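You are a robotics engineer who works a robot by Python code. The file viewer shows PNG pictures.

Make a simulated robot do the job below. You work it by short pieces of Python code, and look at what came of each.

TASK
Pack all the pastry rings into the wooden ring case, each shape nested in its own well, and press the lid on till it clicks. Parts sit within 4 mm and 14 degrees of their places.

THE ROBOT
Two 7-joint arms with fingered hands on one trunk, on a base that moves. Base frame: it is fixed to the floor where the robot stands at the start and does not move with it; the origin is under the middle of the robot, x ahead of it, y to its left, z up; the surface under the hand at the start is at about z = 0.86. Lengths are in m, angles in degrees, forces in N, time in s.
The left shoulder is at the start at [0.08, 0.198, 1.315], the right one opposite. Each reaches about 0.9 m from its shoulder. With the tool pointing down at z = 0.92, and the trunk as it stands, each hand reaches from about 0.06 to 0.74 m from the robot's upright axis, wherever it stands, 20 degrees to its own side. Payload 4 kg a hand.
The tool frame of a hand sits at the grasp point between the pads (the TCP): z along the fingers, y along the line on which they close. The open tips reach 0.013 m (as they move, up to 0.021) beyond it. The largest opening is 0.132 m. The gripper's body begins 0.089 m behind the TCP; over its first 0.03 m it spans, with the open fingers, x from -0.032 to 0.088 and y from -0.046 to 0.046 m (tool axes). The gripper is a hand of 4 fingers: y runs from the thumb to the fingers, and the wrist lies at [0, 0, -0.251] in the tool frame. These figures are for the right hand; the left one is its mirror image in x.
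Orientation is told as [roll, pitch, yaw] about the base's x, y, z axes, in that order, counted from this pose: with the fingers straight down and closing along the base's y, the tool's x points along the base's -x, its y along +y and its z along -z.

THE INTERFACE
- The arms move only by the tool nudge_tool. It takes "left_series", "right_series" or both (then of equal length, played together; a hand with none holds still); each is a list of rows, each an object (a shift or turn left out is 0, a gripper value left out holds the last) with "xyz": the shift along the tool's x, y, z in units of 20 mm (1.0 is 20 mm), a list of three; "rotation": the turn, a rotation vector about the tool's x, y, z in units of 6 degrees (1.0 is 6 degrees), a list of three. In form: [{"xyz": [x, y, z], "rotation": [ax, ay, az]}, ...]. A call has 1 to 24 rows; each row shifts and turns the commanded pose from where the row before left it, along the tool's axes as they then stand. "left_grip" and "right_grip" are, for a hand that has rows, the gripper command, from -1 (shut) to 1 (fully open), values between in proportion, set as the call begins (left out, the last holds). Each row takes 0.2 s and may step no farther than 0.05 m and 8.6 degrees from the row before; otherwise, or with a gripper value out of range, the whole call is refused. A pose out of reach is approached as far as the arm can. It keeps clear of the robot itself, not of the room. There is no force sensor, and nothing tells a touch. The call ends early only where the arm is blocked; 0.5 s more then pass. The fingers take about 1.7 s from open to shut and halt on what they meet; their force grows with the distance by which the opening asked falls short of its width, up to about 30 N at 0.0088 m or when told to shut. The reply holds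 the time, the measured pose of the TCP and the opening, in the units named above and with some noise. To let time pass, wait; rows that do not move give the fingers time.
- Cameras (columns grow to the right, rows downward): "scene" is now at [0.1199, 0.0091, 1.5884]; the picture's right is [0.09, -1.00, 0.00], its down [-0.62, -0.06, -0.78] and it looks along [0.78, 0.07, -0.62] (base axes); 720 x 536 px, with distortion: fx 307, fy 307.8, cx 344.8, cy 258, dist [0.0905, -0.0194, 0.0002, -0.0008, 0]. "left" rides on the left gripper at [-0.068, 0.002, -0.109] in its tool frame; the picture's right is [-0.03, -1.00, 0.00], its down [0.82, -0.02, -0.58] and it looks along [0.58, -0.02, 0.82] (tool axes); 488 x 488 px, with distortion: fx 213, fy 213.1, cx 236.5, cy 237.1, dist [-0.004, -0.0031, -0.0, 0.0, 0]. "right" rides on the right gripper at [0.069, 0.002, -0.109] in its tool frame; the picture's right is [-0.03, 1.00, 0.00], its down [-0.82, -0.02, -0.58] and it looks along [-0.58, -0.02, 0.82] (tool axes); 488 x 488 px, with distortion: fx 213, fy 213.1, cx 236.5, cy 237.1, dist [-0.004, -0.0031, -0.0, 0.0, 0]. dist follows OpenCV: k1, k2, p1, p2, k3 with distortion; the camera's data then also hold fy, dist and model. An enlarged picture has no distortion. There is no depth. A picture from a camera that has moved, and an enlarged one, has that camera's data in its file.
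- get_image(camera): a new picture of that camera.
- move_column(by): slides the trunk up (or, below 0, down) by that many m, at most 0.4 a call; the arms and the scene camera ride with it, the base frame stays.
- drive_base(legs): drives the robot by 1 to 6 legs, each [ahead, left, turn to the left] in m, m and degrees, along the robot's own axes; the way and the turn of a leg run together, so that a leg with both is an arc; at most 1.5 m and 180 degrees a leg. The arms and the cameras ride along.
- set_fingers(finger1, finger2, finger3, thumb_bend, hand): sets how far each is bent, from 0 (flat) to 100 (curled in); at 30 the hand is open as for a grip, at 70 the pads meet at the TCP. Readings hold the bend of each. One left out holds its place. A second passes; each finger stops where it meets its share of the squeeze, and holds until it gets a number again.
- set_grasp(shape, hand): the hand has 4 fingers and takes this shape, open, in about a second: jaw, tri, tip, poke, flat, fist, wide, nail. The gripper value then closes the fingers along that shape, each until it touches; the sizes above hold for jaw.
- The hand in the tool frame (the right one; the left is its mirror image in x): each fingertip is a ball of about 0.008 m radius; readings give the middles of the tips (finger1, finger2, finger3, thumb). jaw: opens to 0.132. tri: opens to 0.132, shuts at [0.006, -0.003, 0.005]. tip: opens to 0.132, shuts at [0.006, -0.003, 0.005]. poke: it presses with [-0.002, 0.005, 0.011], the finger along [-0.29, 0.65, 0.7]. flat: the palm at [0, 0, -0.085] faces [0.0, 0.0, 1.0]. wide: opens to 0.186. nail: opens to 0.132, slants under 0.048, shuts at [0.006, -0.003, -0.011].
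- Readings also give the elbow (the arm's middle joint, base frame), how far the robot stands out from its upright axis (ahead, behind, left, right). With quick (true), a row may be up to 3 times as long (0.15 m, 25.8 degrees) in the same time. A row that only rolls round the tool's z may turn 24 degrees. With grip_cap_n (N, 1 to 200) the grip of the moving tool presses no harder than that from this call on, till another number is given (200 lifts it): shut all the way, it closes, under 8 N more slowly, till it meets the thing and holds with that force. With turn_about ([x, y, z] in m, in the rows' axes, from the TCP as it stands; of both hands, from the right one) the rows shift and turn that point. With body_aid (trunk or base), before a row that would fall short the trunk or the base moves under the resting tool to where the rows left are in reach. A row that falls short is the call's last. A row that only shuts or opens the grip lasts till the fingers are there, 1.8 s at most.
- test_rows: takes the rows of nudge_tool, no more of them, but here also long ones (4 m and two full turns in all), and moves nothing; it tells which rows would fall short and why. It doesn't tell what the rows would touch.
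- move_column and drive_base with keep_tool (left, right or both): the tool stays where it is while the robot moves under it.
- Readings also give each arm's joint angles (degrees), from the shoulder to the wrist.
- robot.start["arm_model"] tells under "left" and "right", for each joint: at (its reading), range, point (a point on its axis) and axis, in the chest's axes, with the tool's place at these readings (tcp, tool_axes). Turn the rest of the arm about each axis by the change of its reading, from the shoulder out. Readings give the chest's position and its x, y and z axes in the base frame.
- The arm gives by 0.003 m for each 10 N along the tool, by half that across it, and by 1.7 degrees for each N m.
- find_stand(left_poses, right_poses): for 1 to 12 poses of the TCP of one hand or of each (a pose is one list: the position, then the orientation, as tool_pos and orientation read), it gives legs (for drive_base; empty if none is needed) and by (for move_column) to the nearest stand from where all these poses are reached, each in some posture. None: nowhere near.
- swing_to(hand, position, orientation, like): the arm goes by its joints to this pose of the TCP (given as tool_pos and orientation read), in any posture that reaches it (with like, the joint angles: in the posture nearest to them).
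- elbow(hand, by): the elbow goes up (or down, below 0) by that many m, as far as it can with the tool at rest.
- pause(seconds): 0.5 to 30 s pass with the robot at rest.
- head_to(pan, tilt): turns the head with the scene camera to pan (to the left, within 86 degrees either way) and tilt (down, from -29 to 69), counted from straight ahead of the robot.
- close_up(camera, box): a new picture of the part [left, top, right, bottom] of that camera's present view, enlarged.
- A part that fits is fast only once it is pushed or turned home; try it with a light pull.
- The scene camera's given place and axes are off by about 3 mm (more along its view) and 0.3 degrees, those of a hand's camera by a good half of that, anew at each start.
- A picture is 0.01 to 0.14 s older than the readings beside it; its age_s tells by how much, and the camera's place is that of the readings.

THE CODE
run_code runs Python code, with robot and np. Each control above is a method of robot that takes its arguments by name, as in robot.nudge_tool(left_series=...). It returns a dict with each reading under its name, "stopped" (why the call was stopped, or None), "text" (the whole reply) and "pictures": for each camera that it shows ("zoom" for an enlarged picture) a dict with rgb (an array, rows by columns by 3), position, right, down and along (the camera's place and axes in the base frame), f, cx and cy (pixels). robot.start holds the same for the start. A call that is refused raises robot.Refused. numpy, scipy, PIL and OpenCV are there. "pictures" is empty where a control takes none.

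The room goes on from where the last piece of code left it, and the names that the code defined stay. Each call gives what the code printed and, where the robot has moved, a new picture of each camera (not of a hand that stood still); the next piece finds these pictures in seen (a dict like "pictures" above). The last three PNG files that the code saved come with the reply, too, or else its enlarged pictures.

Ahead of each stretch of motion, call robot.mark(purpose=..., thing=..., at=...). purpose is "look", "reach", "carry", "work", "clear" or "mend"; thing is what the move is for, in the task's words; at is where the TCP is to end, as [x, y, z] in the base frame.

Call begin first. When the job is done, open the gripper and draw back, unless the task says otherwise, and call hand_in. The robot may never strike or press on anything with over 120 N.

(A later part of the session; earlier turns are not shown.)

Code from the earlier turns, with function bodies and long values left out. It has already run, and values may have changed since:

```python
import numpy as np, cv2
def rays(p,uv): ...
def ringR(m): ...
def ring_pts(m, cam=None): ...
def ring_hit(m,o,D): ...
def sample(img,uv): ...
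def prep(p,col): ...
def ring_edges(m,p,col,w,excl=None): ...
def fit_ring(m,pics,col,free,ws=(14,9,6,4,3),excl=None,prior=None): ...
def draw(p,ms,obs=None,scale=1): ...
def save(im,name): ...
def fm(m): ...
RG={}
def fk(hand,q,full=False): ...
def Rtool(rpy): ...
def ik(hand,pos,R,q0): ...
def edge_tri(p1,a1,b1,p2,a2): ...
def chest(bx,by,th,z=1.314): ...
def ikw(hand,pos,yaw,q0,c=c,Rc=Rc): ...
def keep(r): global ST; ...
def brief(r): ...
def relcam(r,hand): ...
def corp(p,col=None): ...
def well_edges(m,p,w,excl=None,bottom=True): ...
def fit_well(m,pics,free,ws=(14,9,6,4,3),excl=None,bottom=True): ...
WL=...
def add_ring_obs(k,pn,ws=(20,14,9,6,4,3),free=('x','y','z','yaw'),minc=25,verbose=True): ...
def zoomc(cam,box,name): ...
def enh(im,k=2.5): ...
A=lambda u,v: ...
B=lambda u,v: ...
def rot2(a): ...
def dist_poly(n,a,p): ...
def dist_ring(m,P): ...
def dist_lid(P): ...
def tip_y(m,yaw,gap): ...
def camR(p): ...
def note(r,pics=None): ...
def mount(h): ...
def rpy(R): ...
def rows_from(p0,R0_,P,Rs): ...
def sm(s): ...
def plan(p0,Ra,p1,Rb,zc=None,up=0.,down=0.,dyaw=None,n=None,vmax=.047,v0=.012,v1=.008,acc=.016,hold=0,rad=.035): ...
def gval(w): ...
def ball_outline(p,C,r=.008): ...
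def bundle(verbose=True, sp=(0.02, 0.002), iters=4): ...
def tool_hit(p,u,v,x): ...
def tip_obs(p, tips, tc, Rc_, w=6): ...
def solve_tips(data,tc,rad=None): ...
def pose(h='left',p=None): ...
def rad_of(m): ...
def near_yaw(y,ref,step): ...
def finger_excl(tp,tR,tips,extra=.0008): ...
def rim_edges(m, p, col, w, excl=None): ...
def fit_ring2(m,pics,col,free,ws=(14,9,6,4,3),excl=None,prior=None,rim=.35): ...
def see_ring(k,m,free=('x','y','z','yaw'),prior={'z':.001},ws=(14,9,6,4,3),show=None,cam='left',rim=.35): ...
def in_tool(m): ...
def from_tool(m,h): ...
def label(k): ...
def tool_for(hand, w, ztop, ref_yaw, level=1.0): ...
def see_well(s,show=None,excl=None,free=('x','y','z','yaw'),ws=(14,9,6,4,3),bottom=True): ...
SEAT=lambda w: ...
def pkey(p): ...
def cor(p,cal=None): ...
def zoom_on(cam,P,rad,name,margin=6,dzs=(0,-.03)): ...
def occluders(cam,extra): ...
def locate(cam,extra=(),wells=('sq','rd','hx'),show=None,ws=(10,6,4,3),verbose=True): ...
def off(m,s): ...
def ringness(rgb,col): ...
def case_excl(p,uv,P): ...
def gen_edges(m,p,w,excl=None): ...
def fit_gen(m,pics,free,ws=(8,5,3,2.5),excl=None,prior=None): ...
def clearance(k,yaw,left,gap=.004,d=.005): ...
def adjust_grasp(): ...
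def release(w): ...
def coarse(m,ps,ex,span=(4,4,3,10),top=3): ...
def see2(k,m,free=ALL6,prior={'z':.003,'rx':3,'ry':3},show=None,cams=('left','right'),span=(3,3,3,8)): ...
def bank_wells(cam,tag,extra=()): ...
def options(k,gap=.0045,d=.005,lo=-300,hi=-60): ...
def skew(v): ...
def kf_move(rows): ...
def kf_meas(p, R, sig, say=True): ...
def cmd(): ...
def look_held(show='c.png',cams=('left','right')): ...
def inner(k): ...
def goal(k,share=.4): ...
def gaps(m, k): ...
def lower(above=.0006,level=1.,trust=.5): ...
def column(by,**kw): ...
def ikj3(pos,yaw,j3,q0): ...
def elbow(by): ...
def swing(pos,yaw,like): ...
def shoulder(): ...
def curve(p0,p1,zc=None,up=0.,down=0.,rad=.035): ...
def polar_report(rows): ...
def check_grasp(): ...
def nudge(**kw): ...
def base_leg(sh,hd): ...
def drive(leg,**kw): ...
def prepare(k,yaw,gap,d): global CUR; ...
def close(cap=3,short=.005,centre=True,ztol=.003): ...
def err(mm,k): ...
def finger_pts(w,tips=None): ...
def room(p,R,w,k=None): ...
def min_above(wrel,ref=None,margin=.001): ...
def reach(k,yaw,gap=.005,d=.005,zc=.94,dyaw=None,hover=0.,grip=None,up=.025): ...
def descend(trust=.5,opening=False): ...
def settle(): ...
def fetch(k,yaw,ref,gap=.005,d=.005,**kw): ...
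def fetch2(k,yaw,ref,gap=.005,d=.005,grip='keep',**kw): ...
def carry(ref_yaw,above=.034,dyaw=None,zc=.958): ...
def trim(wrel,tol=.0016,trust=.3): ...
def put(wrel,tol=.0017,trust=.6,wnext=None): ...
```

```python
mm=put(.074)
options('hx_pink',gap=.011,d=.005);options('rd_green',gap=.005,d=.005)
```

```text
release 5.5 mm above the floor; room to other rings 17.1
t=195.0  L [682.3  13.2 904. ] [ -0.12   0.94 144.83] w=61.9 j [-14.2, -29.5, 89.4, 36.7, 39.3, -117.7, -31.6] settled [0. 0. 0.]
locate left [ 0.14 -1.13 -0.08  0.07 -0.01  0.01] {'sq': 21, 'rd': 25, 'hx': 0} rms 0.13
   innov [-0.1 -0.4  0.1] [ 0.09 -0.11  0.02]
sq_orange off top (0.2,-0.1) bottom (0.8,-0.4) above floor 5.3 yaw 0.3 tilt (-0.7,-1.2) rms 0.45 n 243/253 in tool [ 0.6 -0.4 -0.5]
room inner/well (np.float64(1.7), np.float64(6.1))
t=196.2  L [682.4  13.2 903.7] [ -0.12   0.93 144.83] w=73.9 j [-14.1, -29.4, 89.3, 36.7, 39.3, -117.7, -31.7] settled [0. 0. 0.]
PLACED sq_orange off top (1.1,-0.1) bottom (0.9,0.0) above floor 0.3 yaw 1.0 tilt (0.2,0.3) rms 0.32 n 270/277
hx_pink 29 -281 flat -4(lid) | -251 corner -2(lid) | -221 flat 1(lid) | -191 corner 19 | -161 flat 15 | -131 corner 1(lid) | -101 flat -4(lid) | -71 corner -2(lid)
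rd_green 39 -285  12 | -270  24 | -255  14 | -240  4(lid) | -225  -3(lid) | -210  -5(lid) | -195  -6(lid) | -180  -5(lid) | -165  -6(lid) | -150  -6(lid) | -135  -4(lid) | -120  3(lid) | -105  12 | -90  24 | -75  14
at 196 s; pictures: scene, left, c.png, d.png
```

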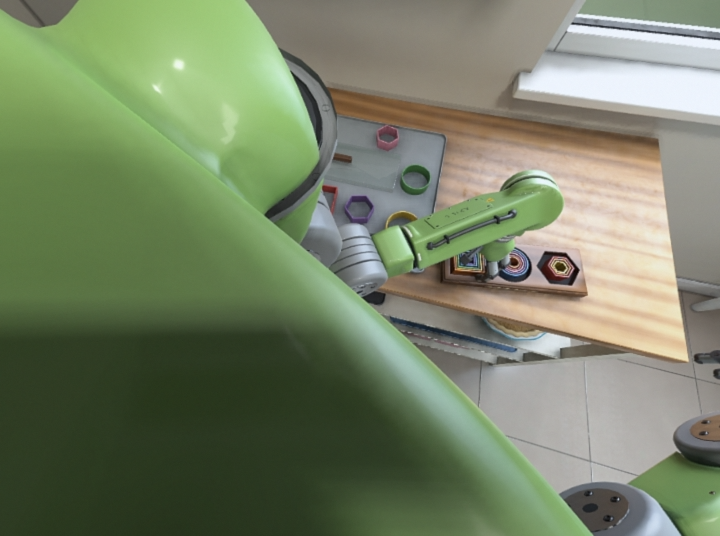

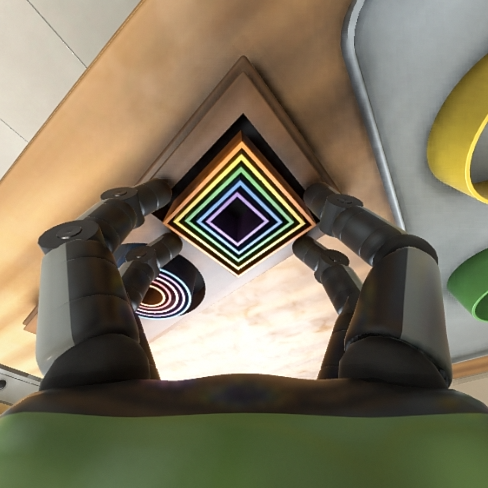

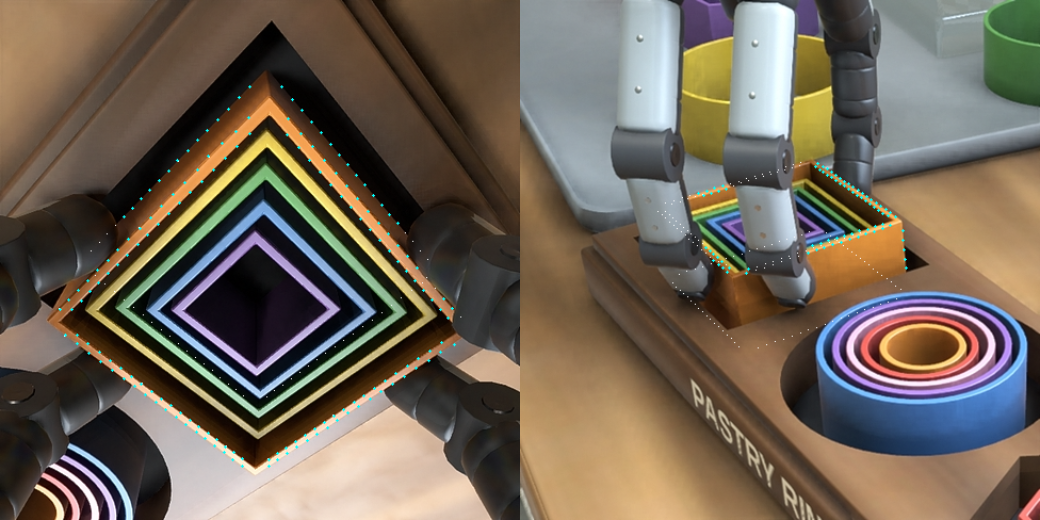

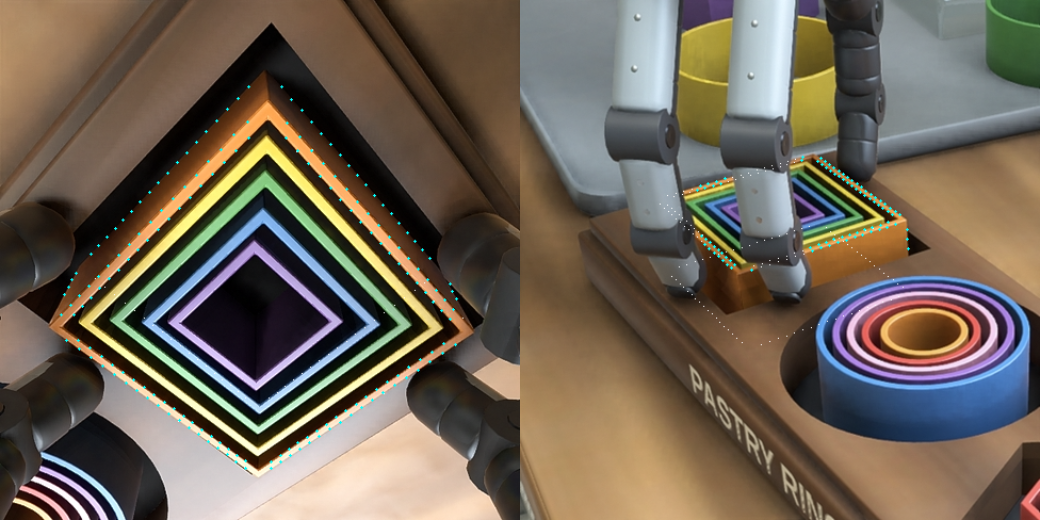

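```python
_lower=lower
def lower(above=.0006,level=None,trust=.5):
    m=CUR['m'];return _lower(above,(1. if np.hypot(m['rx'],m['ry'])>1.5 else .3) if level is None else level,trust)
mm=fetch('hx_pink',RG['hx_pink']['yaw']-180,-230,gap=.011,d=.0048,grip='keep')
```

```text
hx_pink clearance 19.0 to lid, contact 48.4 open 73.8
t=200.0  L [1000.3  281.8  896.3] [ -0.33   0.   168.76] w=73.8 j [34.8, 26.6, 46.0, 16.5, 34.5, -108.0, -61.6] settled [0. 0. 0.]
ring in tool [0.3 0.8 1.2] yaw err -0.2 rms 0.50 n 215/222
   innov [-0.2  0.8  1. ] [ 0.33 -0.07 -0.08]
t=201.4  L [1000.4  281.7  896.3] [ -0.32  -0.   168.76] w=46.3 j [34.8, 26.7, 46.0, 16.5, 34.5, -108.0, -61.6] settled [0. 0. 0.]
tips [ 31.    5.   30.9   4.8 -29.7   6.  -29.5   4.8]
held [0.2 0.2 1. ] x=1000.5 y=281.5 z=895.3 a=28.9 h=29.7 t=2.1 yaw=-10.9 rx=0.2 ry=-0.1 rms=0.32 n=195/208
t=205.7  L [ 715.6 -188.8  932. ] [ -0.18   0.03 128.51] w=46.2 j [-23.2, 38.7, 40.6, 8.6, 33.4, -106.2, -44.8] settled [0. 0. 0.]
tips [ 30.8   5.1  30.6   4.7 -29.7   6.  -29.5   4.8]
locate left [ 0.2   0.22 -1.54 -0.03 -0.02 -0.13] {'rd': 52, 'hx': 22} rms 0.20
   innov [-0.1 -1.  -0.1] [ 0.   -0.1   0.07]
hx_pink off top (0.1,-1.4) bottom (0.1,-1.4) above floor 33.8 yaw -0.6 tilt (0.0,0.0) rms 0.51 n 310/327 in tool [0.6 0.1 1.1]
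room inner/well (np.float64(1.6), np.float64(10.7))
at 206 s; pictures: scene, left, a.png, c.png
```

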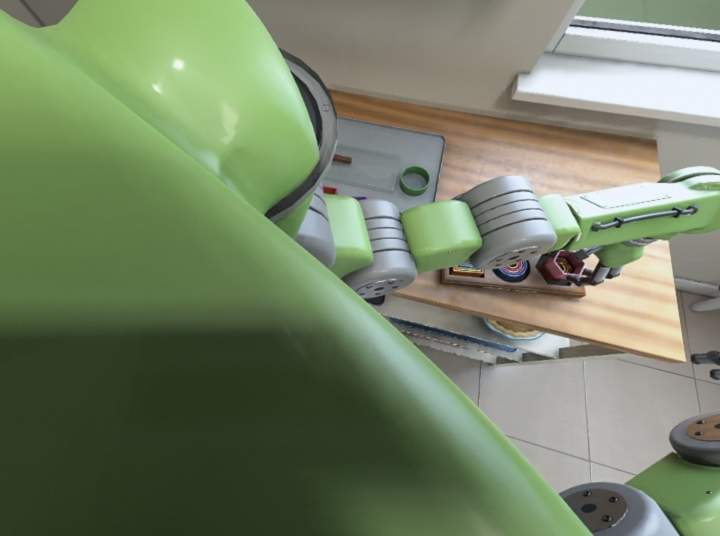

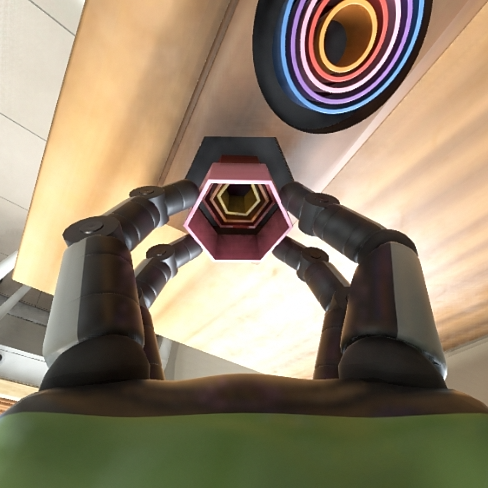

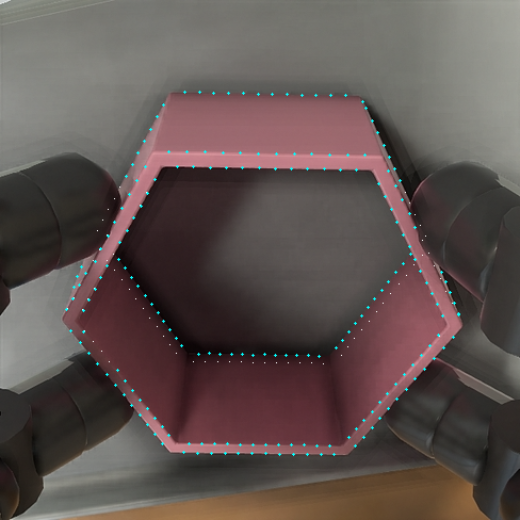

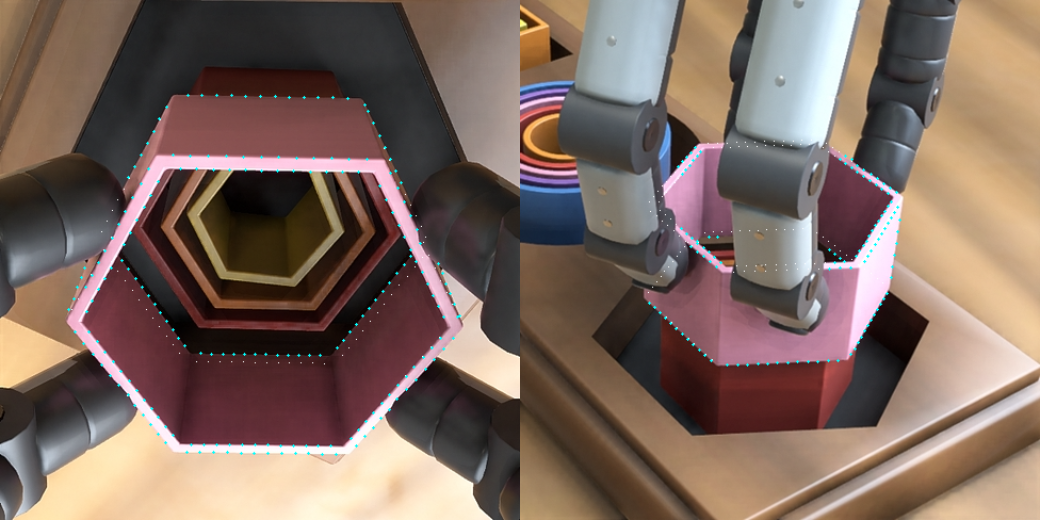

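```python
mm=put(.058,trust=1.2,wnext=.082)
```

```text
release 3.5 mm above the floor; room to other rings 29.9
t=207.7  L [ 715.4 -188.   903. ] [ -0.32   0.17 128.49] w=46.2 j [-23.1, 39.9, 34.2, 10.9, 31.5, -102.1, -46.7] settled [0. 0. 0.]
locate left [ 0.41 -0.8   1.14  0.25 -0.14 -0.2 ] {'rd': 49, 'hx': 30} rms 0.29
   innov [ 0.2 -0.5 -1.8] [ 0.11  0.04 -0.07]
hx_pink off top (0.0,-0.6) bottom (0.0,-0.6) above floor 1.8 yaw -0.6 tilt (0.1,0.0) rms 0.40 n 242/257 in tool [0.5 0.1 1. ]
room inner/well (np.float64(2.2), np.float64(11.4))
NOT RELEASED 0.0006310893382217645 -0.0016971855607312261
at 208 s; pictures: scene, left, c.png
```

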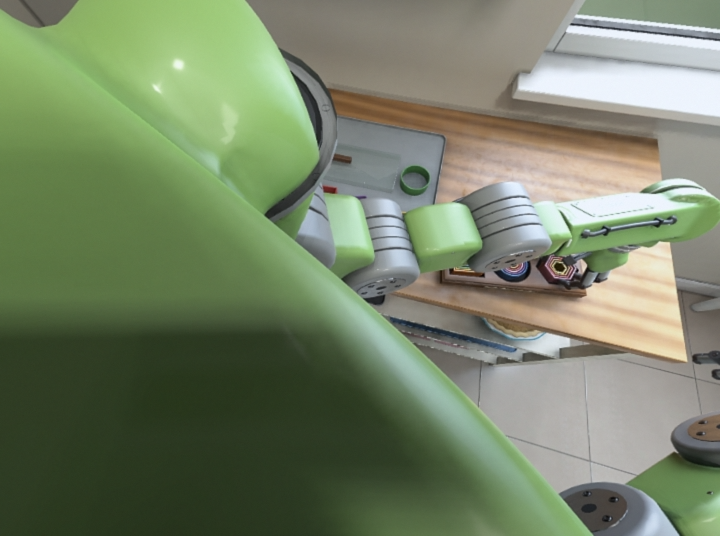

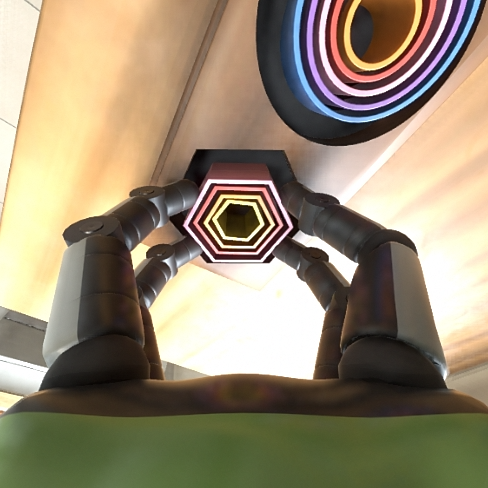

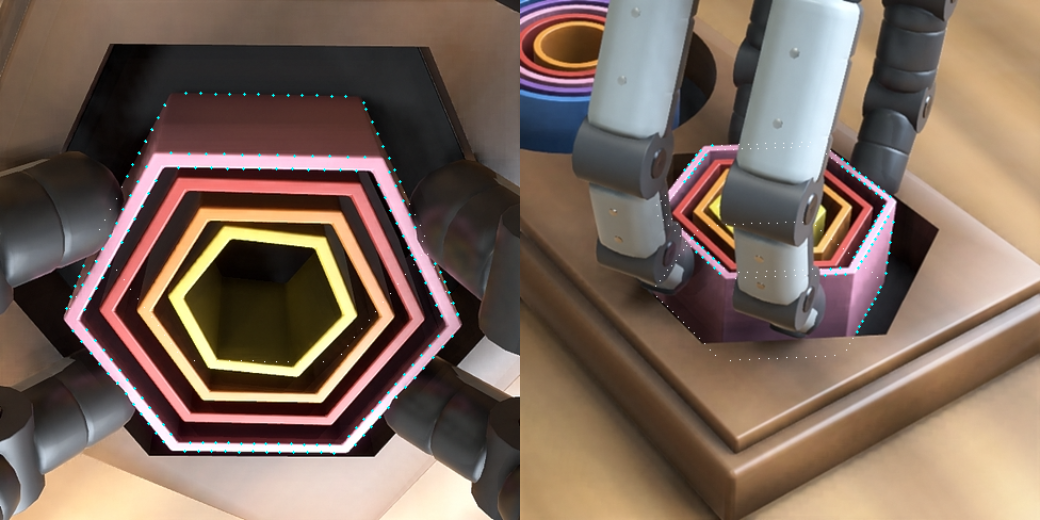

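```python
def release(w,rise=0.):
    k=CUR['k'];robot.mark(purpose='clear',thing=label(k),at=(pose()[0]+[0,0,rise]).tolist())
    r=nudge(left_series=[{'xyz':[0,0,-rise/.02]}]+([{'xyz':[0,0,0]}] if rise else []),left_grip=gval(w));mm=settle();kf_meas(*pose(),.0009,say=False);return mm
mm=release(.058,rise=.0017);tp,tR=pose();print([np.round(room(tp,tR,w_,'hx_pink'),4) for w_ in (.058,.07,.082)])
```

```text
t=208.5  L [ 716.4 -188.3  903.3] [ -0.29   0.05 128.58] w=51.0 j [-23.1, 39.9, 34.5, 10.8, 31.6, -102.4, -46.5] settled [0. 0. 0.]
PLACED hx_pink off top (0.3,-1.0) bottom (0.1,-0.9) above floor 0.3 yaw -0.2 tilt (0.1,0.2) rms 0.40 n 253/259
[array([0.002 , 0.0322]), array([0.002 , 0.0314]), array([0.002, 0.031])]
at 209 s; pictures: scene, left, d.png
```

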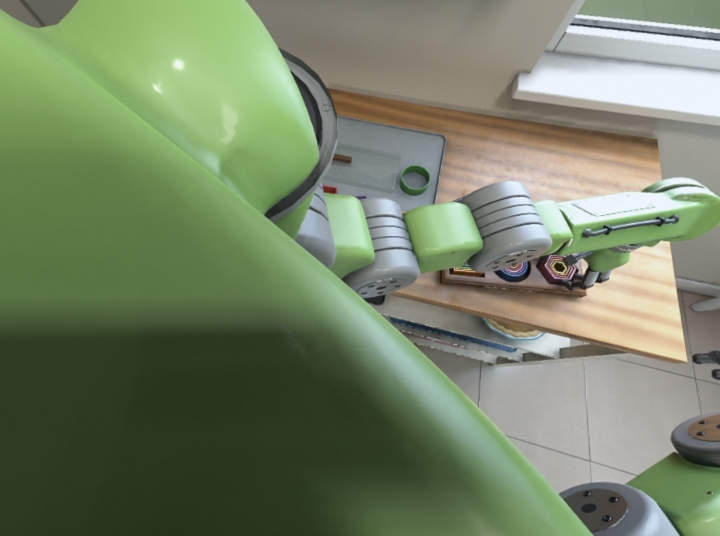

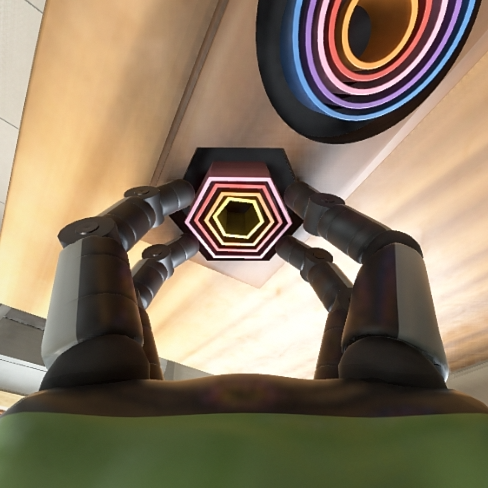

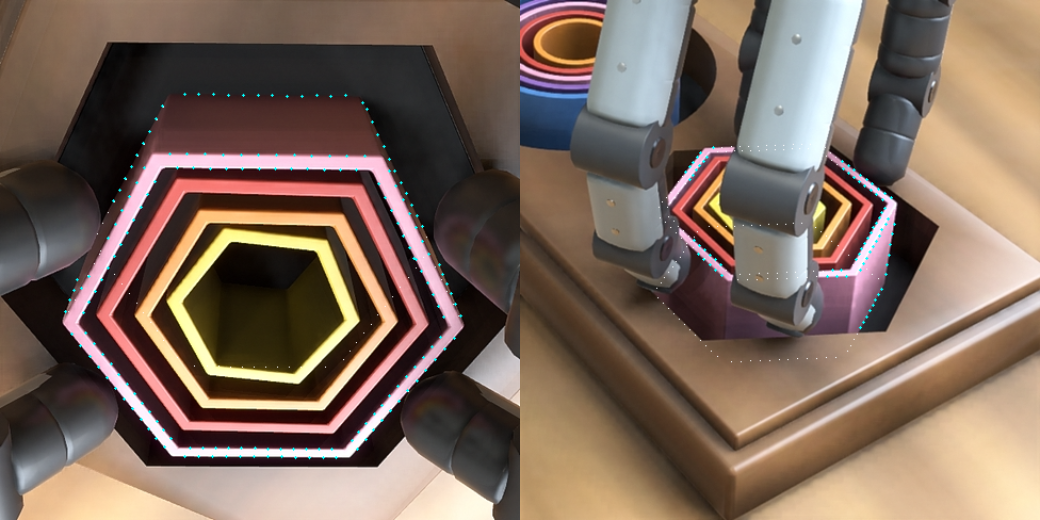

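```python
mm=fetch('rd_green',-264,-255,d=.005)
```

```text
rd_green clearance 21.4 to lid, contact 70.6 open 81.2
t=212.1  L [882.3 176.5 895.6] [-0.21  0.08 96.23] w=77.8 j [20.3, -4.9, 65.7, 37.1, 41.3, -120.6, -113.0] settled [0. 0. 0.]
ring in tool [ 0.5  0.1 -0.7] yaw err 0.2 rms 0.44 n 182/222
   innov [ 0.1  0.5 -0.7] [-0.05 -0.21  0.23]
t=213.0  L [882.2 176.4 895.7] [-0.2   0.09 96.22] w=66.5 j [20.3, -4.9, 65.7, 37.1, 41.3, -120.6, -113.0] settled [0. 0. 0.]
tips [ 41.5   5.2  42.3   4.9 -41.3   5.1 -41.3   5. ]
held [ 0.5  0.2 -0.7] x=882.1 y=175.9 z=896.4 a=38.9 h=29.7 t=2.1 yaw=0.0 rx=0.2 ry=0.0 rms=0.46 n=197/222
t=216.5  L [699.5 -83.5 932.8] [ -0.3   -0.16 105.18] w=66.5 j [-19.2, 1.2, 73.2, 23.2, 40.9, -120.4, -64.7] settled [0. 0. 0.]
tips [ 40.9   4.7  41.3   5.4 -41.3   5.1 -41.3   5. ]
locate left [-0.13 -0.14  0.82 -0.03 -0.06 -0.03] {'sq': 20, 'rd': 37, 'hx': 51} rms 0.30
   innov [0.5 0.7 0.3] [ 0.19 -0.19  0.17]
rd_green off top (1.3,1.2) bottom (1.2,1.3) above floor 34.1 yaw 0.0 tilt (0.3,0.1) rms 0.47 n 358/380 in tool [ 0.6 -0.2 -0.5]
room inner/well (np.float64(2.5), np.float64(5.3))
at 217 s; pictures: scene, left, a.png, c.png
```

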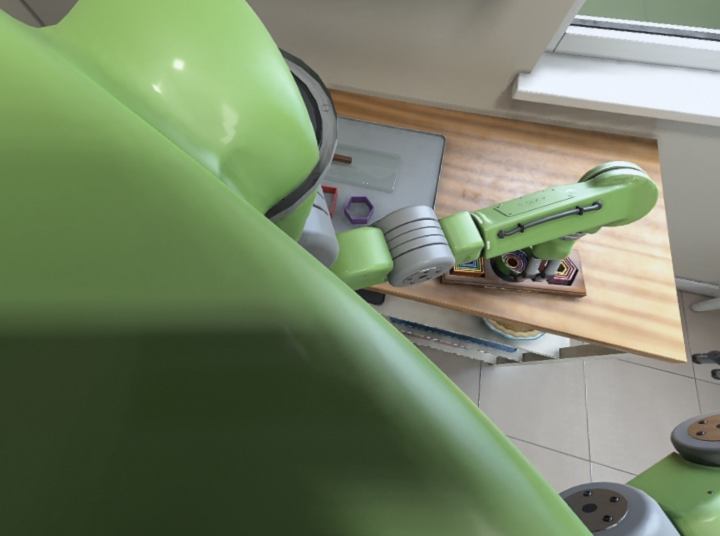

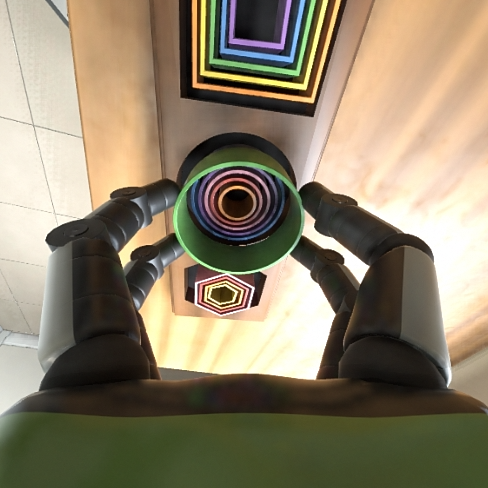

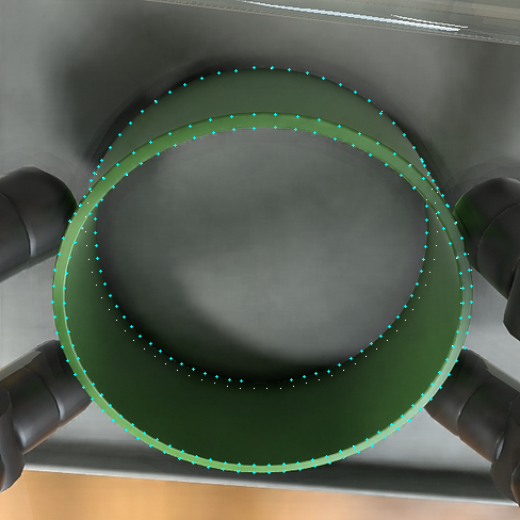

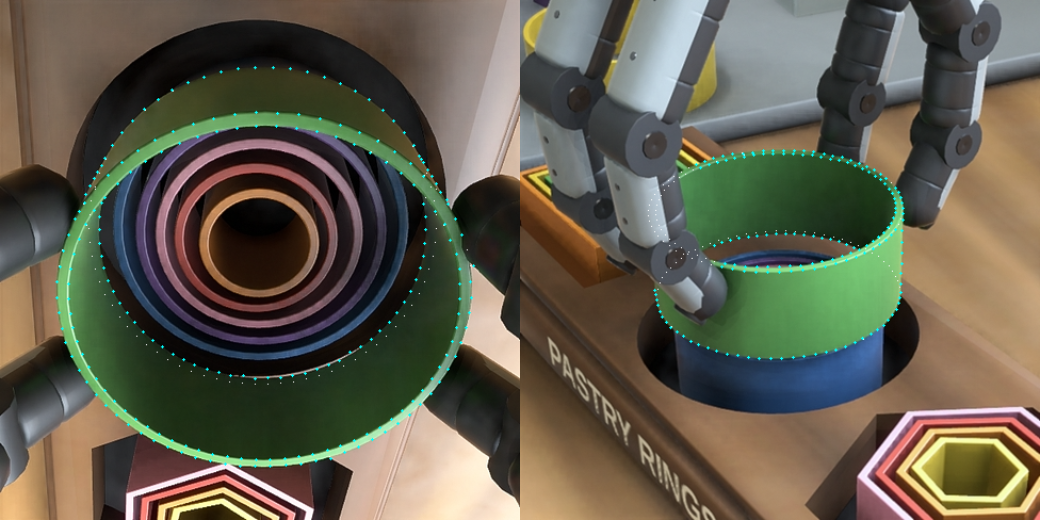

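```python
mm=put(.079,trust=.6,tol=.0014)
for j in ('hx_purple','hx_blue','sq_red','rd_yellow'): options(j,gap=.005,d=.005)
```

```text
release 5.2 mm above the floor; room to other rings 36.7
t=218.4  L [698.3 -84.1 903.8] [ -0.23   0.3  105.2 ] w=66.4 j [-19.4, 1.2, 69.0, 24.4, 38.2, -115.4, -67.3] settled [0. 0. 0.]
locate left [-0.41  0.19  0.46  0.07 -0.06  0.04] {'sq': 19, 'rd': 20, 'hx': 66} rms 0.20
   innov [-0.5  0.4  0.3] [-0.07 -0.23  0.03]
rd_green off top (-0.5,0.6) bottom (-0.5,0.7) above floor 5.4 yaw 0.0 tilt (0.0,-0.0) rms 0.45 n 278/289 in tool [ 0.6 -0.  -0.5]
room inner/well (np.float64(1.4), np.float64(6.3))
t=219.6  L [698.4 -84.1 904.1] [ -0.22   0.33 105.22] w=77.2 j [-19.4, 1.2, 69.1, 24.4, 38.2, -115.4, -67.3] settled [0. 0. 0.]
PLACED rd_green off top (-0.3,0.5) bottom (-0.4,0.6) above floor 0.2 yaw 0.0 tilt (0.1,0.1) rms 0.36 n 287/294
hx_purple 34 -283 corner 22 | -253 flat 20 | -223 corner 15 | -193 flat 7 | -163 corner 9 | -133 flat 11 | -103 corner 22 | -73 flat 20
hx_blue 39 -289 corner 7 | -259 flat 6 | -229 corner 12 | -199 flat 18 | -169 corner 20 | -139 flat 13 | -109 corner 7 | -79 flat 6
sq_red 39 -265 flat 15 | -220 corner 11 | -175 flat 7 | -130 corner 15 | -85 flat 15
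rd_yellow 44 -285  59 | -270  53 | -255  46 | -240  33 | -225  26 | -210  24 | -195  26 | -180  24 | -165  25 | -150  30 | -135  41 | -120  55 | -105  59 | -90  53 | -75  46
at 220 s; pictures: scene, left, c.png, d.png
```

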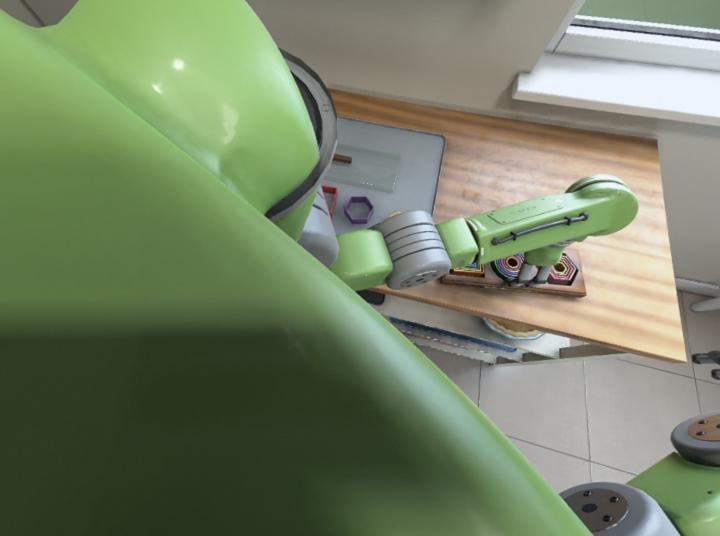

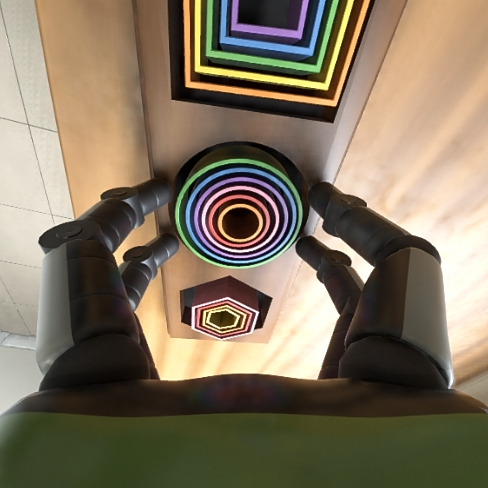

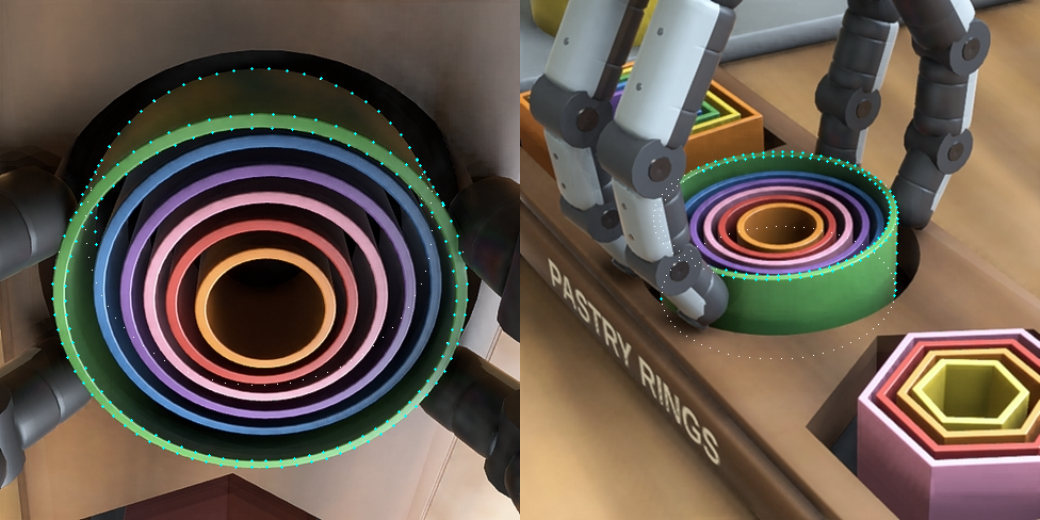

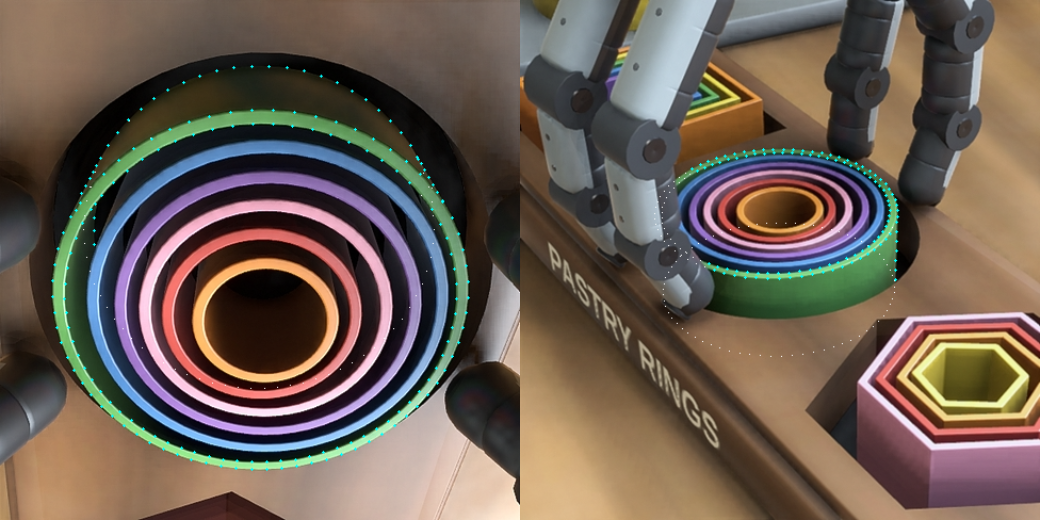

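```python
k='hx_purple';m=RG[k];yaw=m['yaw']-240;prepare(k,yaw,.005,.005)
leg,nb,back=base_leg([.317,.238],-25);P=back([m['x'],m['y'],.932]);print(leg,nb,P,shoulder())
tp,tR=cmd();rows=plan(tp,tR,P,Rtool([0,0,yaw-leg[2]]),zc=.94,up=.022,down=0,v0=.008);t=robot.test_rows(left_series=rows)['text'];print(len(rows),polar_report(rows),t[:30]);assert t.startswith('every')
robot.mark(purpose='reach',thing=label(k),at=[m['x'],m['y'],.895])
r=nudge(left_series=rows);assert not r['stopped']
zoomc('left',[0,0,488,488],'l7_all')
r=drive(leg);assert not r['stopped']
tp,tR=pose();print(tp-[m['x'],m['y'],0],rpy(tR)[2]-yaw)
h=check_grasp()
```

```text
hx_purple clearance 14.5 to sq_red, contact 59.8 open 71.4
[-0.01230231052157057, -0.16983233070242887, 14.700000000000003] [0.1612 0.0944] [0.8885 0.28   0.932 ] [0.4477 0.3294]
12 0.48/-19/919 0.48/-17/937 0.46/-12/940 0.45/-6/940 0.44/-0/940 0.44/6/940 0.44/12/940 0.44/18/940 0.44/24/940 0.44/29/939 0.44/32/937 0.44/33/932 every row is in reach
left fin
t=223.0  L [887.7 279.9 932.6] [ -0.12  -0.   122.11] w=77.5 j [33.2, -12.3, 79.6, 33.6, 44.3, -125.6, -97.0] settled [0. 0. 0.]
225.1 None [0.1578, 0.0889, -25.1] [0.7516, 0.298, 0.9323] [-0.1, 0.0, 137.0] right [0.6311, -0.3865, 1.0425] shoulder [0.3127 0.2341]
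[-0.0023 -0.002   0.9337] 360.1314428591364
ring in tool [ 0.5 -3.2 39. ] yaw err 0.3 rms 0.57 n 190/215
at 225 s; pictures: scene, right, left, a.png
```

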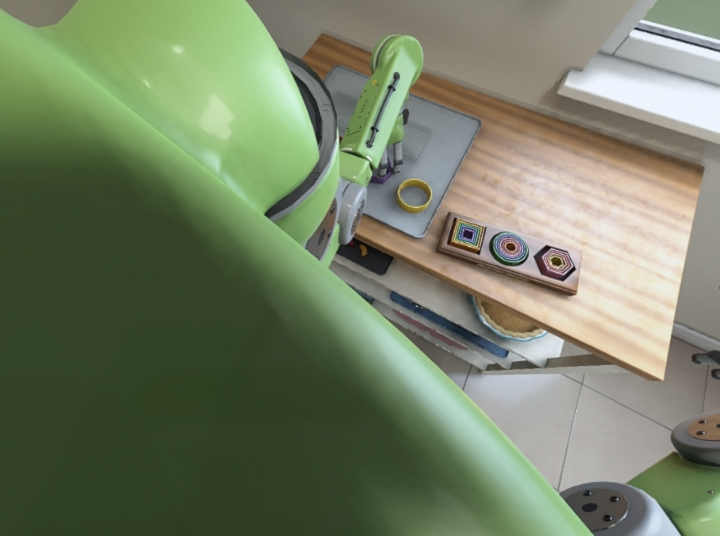

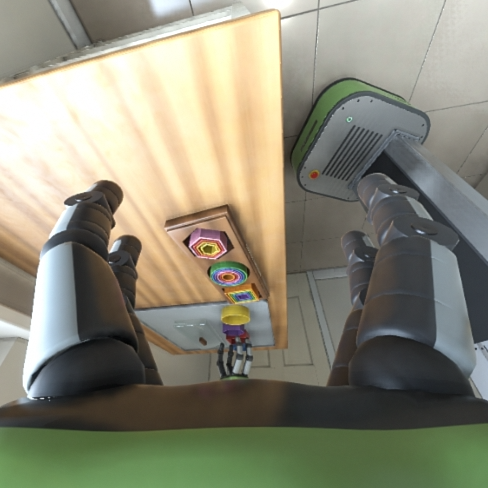

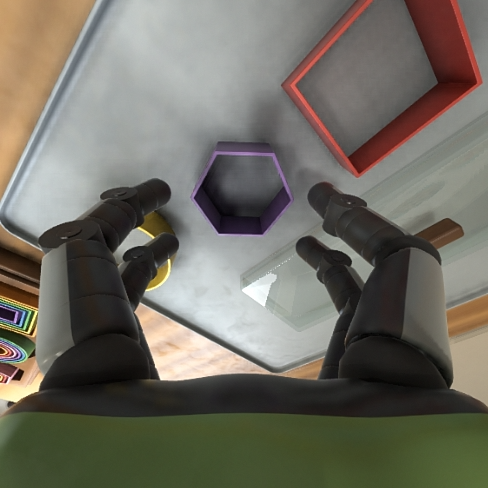

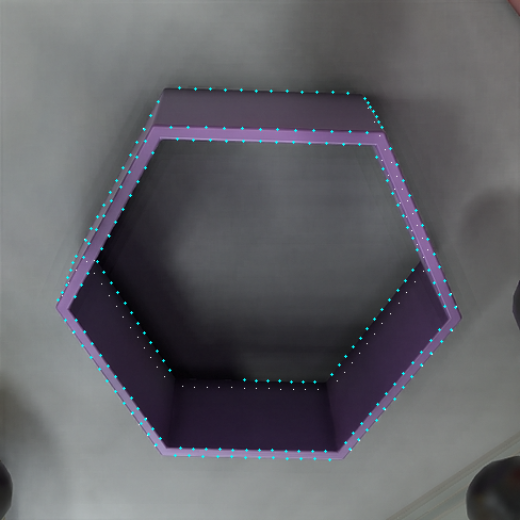

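```python
h=descend(opening=True)
if np.abs(h[:2]).max()<.004 and abs(h[2])<.005:
    if close(ztol=.0018): mm=carry(-230)
```

```text
t=226.4  L [754.2 301.5 894.3] [  0.08  -0.18 136.55] w=71.8 j [33.5, -10.1, 72.5, 34.0, 40.4, -119.0, -101.6] settled [0. 0. 0.]
ring in tool [ 0.5  1.4 -0.9] yaw err -0.2 rms 0.63 n 183/217
   innov [ 0.5  1.4 -0.8] [ 0.06  0.19 -0.12]
t=227.7  L [754.3 301.4 894.6] [  0.    -0.11 136.57] w=55.7 j [33.4, -10.2, 72.6, 34.1, 40.4, -119.0, -101.6] settled [0. 0. 0.]
tips [ 35.5   5.   35.5   4.9 -36.8   4.8 -36.3   5. ]
held [ 0.4 -0.  -0.8] x=754.6 y=301.1 z=895.4 a=33.9 h=29.7 t=2.1 yaw=17.0 rx=-0.2 ry=0.4 rms=0.48 n=194/215
t=232.0  L [ 714.8 -188.3  934.7] [ -0.04   0.2  129.19] w=55.6 j [-21.7, 38.1, 40.8, 9.9, 34.1, -107.3, -60.0] settled [0. 0. 0.]
tips [ 35.5   5.   36.8   5.3 -35.    4.8 -34.9   4.8]
locate left [ 0.46 -1.43  0.67  0.01  0.25 -0.  ] {'rd': 40, 'hx': 34} rms 0.23
   innov [-0.2  0.5  1.6] [ 0.01 -0.31  0.41]
hx_purple off top (-0.4,-0.4) bottom (-0.2,-0.3) above floor 35.5 yaw 0.4 tilt (0.2,-0.3) rms 0.45 n 322/336 in tool [ 0.6  0.5 -0.7]
room inner/well (np.float64(1.8), np.float64(6.6))
at 232 s; pictures: scene, left, a.png, c.png
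```

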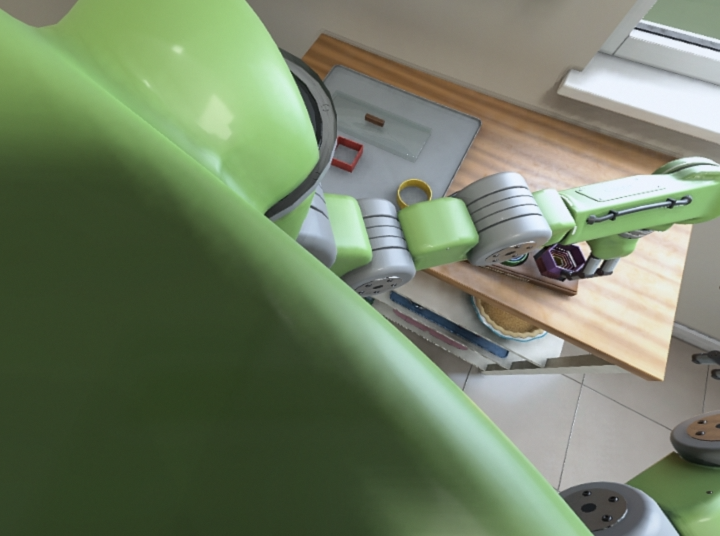

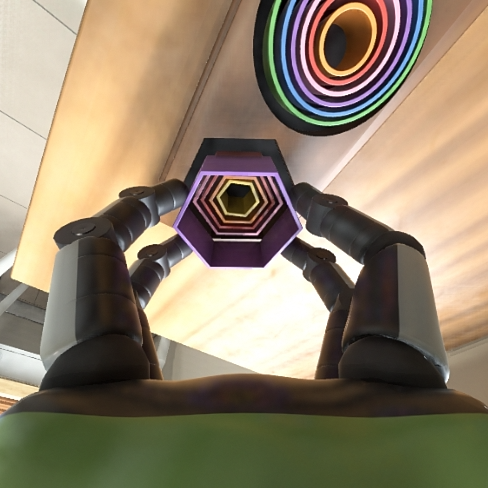

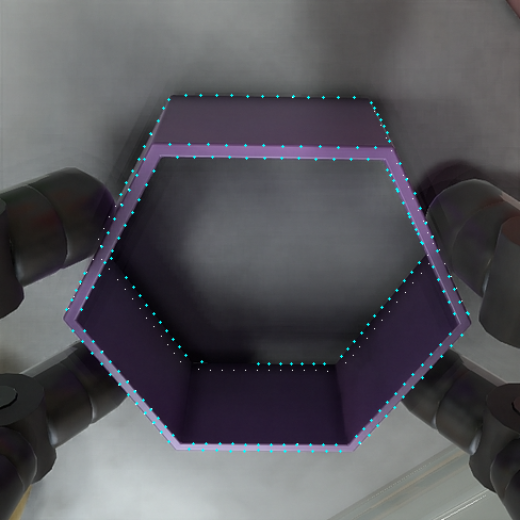

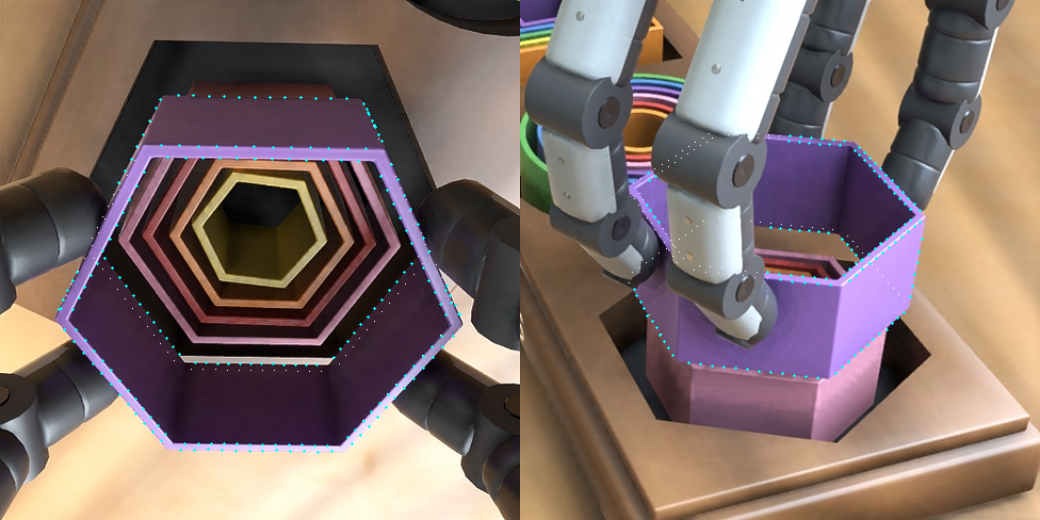

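```python
def put(wrel,tol=.0017,trust=.6,wnext=None):
    k=CUR['k'];ab=min_above(wnext or wrel);mm=lower(above=ab,trust=trust);w=WL[k[:2]];CUR['ab']=ab
    hi=mm['z']-SEAT(w)-ab
    if mm['cnt']>.6*mm['of'] and err(mm,k)<tol and -.0025<hi<.002 and np.hypot(mm['rx'],mm['ry'])<2: return release(wrel,rise=-hi if hi<-.001 else 0)
    print('NOT RELEASED',err(mm,k),hi)
mm=put(.069,trust=.8,tol=.0014,wnext=.083)
```

```text
release 5.2 mm above the floor; room to other rings 25.3
t=233.8  L [ 716.5 -187.   903.4] [ -0.09  -0.01 128.67] w=55.6 j [-21.6, 39.9, 34.0, 11.9, 32.2, -103.3, -62.5] settled [0. 0. 0.]
locate left [-0.15 -0.46 -0.    0.    0.06 -0.12] {'rd': 36, 'hx': 16} rms 0.20
   innov [0.7 0.4 0.1] [ 0.13 -0.1  -0.01]
hx_purple off top (1.0,-0.0) bottom (0.8,0.2) above floor 5.3 yaw -0.3 tilt (0.5,0.2) rms 0.43 n 249/260 in tool [ 0.7  0.4 -0.7]
room inner/well (np.float64(1.5), np.float64(6.1))
t=235.3  L [ 716.3 -186.7  903.2] [ -0.11  -0.01 128.65] w=68.5 j [-21.6, 39.8, 34.1, 11.9, 32.2, -103.3, -62.5] settled [0. 0. 0.]
PLACED hx_purple off top (1.1,0.2) bottom (1.0,0.2) above floor 0.2 yaw -0.9 tilt (0.0,0.3) rms 0.34 n 262/277
at 235 s; pictures: scene, left, c.png, d.png
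```

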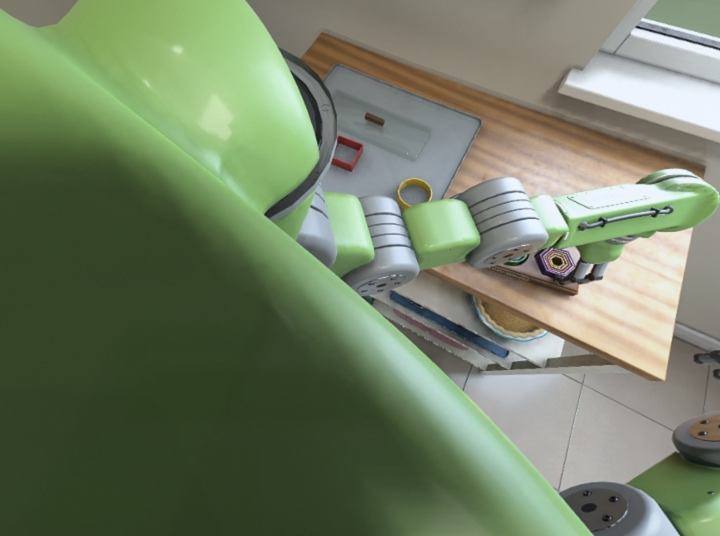

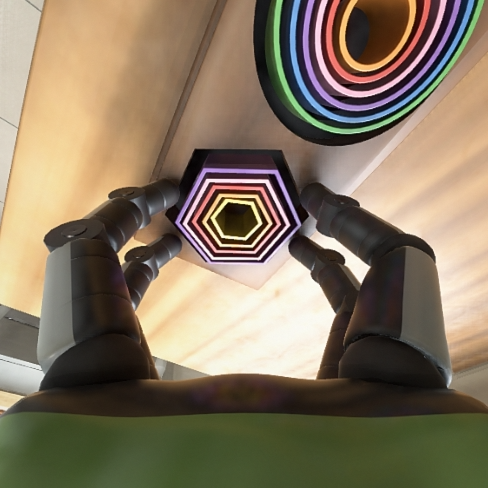

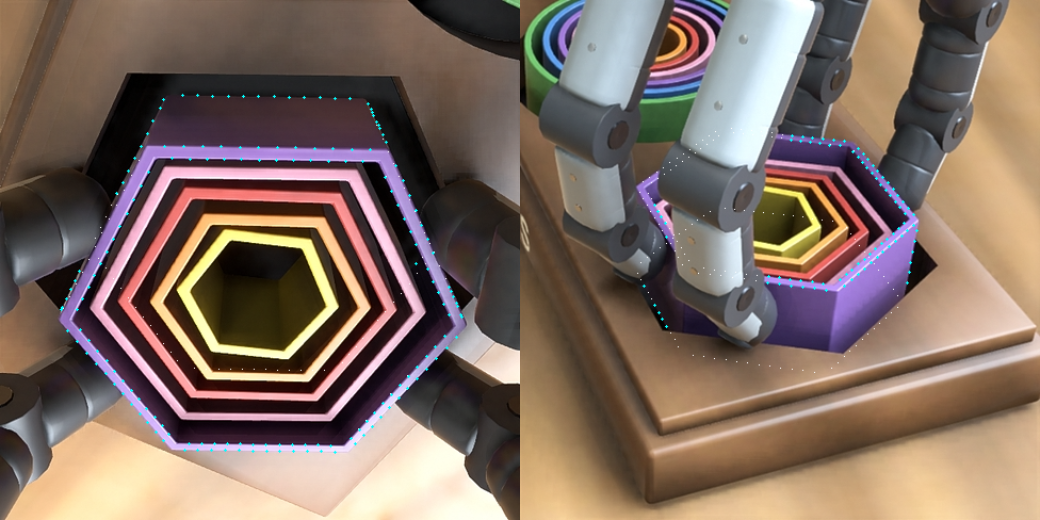

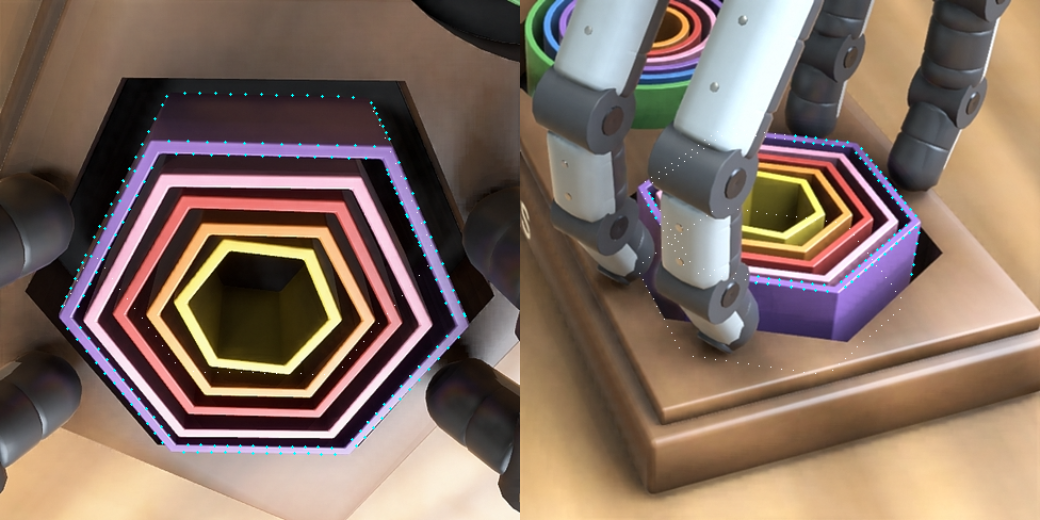

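```python
_goal=goal
def goal(k,share=None): return _goal(k,share if share is not None else (.15 if WL[k[:2]]['a']-RG[k]['a']<.003 else .4))
mm=fetch('hx_blue',RG['hx_blue']['yaw']-180,-230,d=.005)
```

```text
hx_blue clearance 20.5 to sq_red, contact 71.4 open 83.0
t=239.8  L [759.9 533.7 894.9] [   0.06   -0.18 -168.39] w=82.6 j [58.9, 20.3, 51.1, 19.1, 35.9, -110.5, -76.6] settled [0. 0. 0.]
ring in tool [-1.3  3.5 -0.5] yaw err 0.3 rms 0.44 n 199/218
   innov [ 0.6  3.7 -0.5] [-0.1   0.16  0.13]
t=241.4  L [759.1 527.  894.4] [   0.15   -0.14 -168.5 ] w=68.3 j [58.4, 18.8, 52.5, 19.6, 36.0, -110.8, -75.9] settled [0. 0. 0.]
tips [ 41.3   4.5  41.    6.3 -41.6   5.  -42.5   5.1]
held [-0.1 -0.5 -1. ] x=758.9 y=527.5 z=895.4 a=38.9 h=29.7 t=2.1 yaw=11.0 rx=-0.2 ry=0.0 rms=0.37 n=205/216
t=246.6  L [ 713.4 -189.3  930.8] [ -0.07  -0.01 129.77] w=67.9 j [-22.0, 38.7, 38.3, 11.5, 33.8, -107.0, -59.2] settled [0. 0. 0.]
tips [ 41.3   4.5  41.    6.3 -41.6   5.  -42.1   4.6]
locate left [ 0.44  0.35  0.22  0.02  0.06 -0.05] {'rd': 39, 'hx': 29} rms 0.18
   innov [-1.2 -1.4 -0.8] [ 0.08 -0.04 -0.01]
hx_blue off top (-0.8,-1.7) bottom (-0.7,-1.7) above floor 32.9 yaw 0.0 tilt (-0.0,-0.2) rms 0.45 n 320/349 in tool [ 0.3 -0.5 -0.7]
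room inner/well (np.float64(0.1), np.float64(0.2))
at 247 s; pictures: scene, left, a.png, c.png
```

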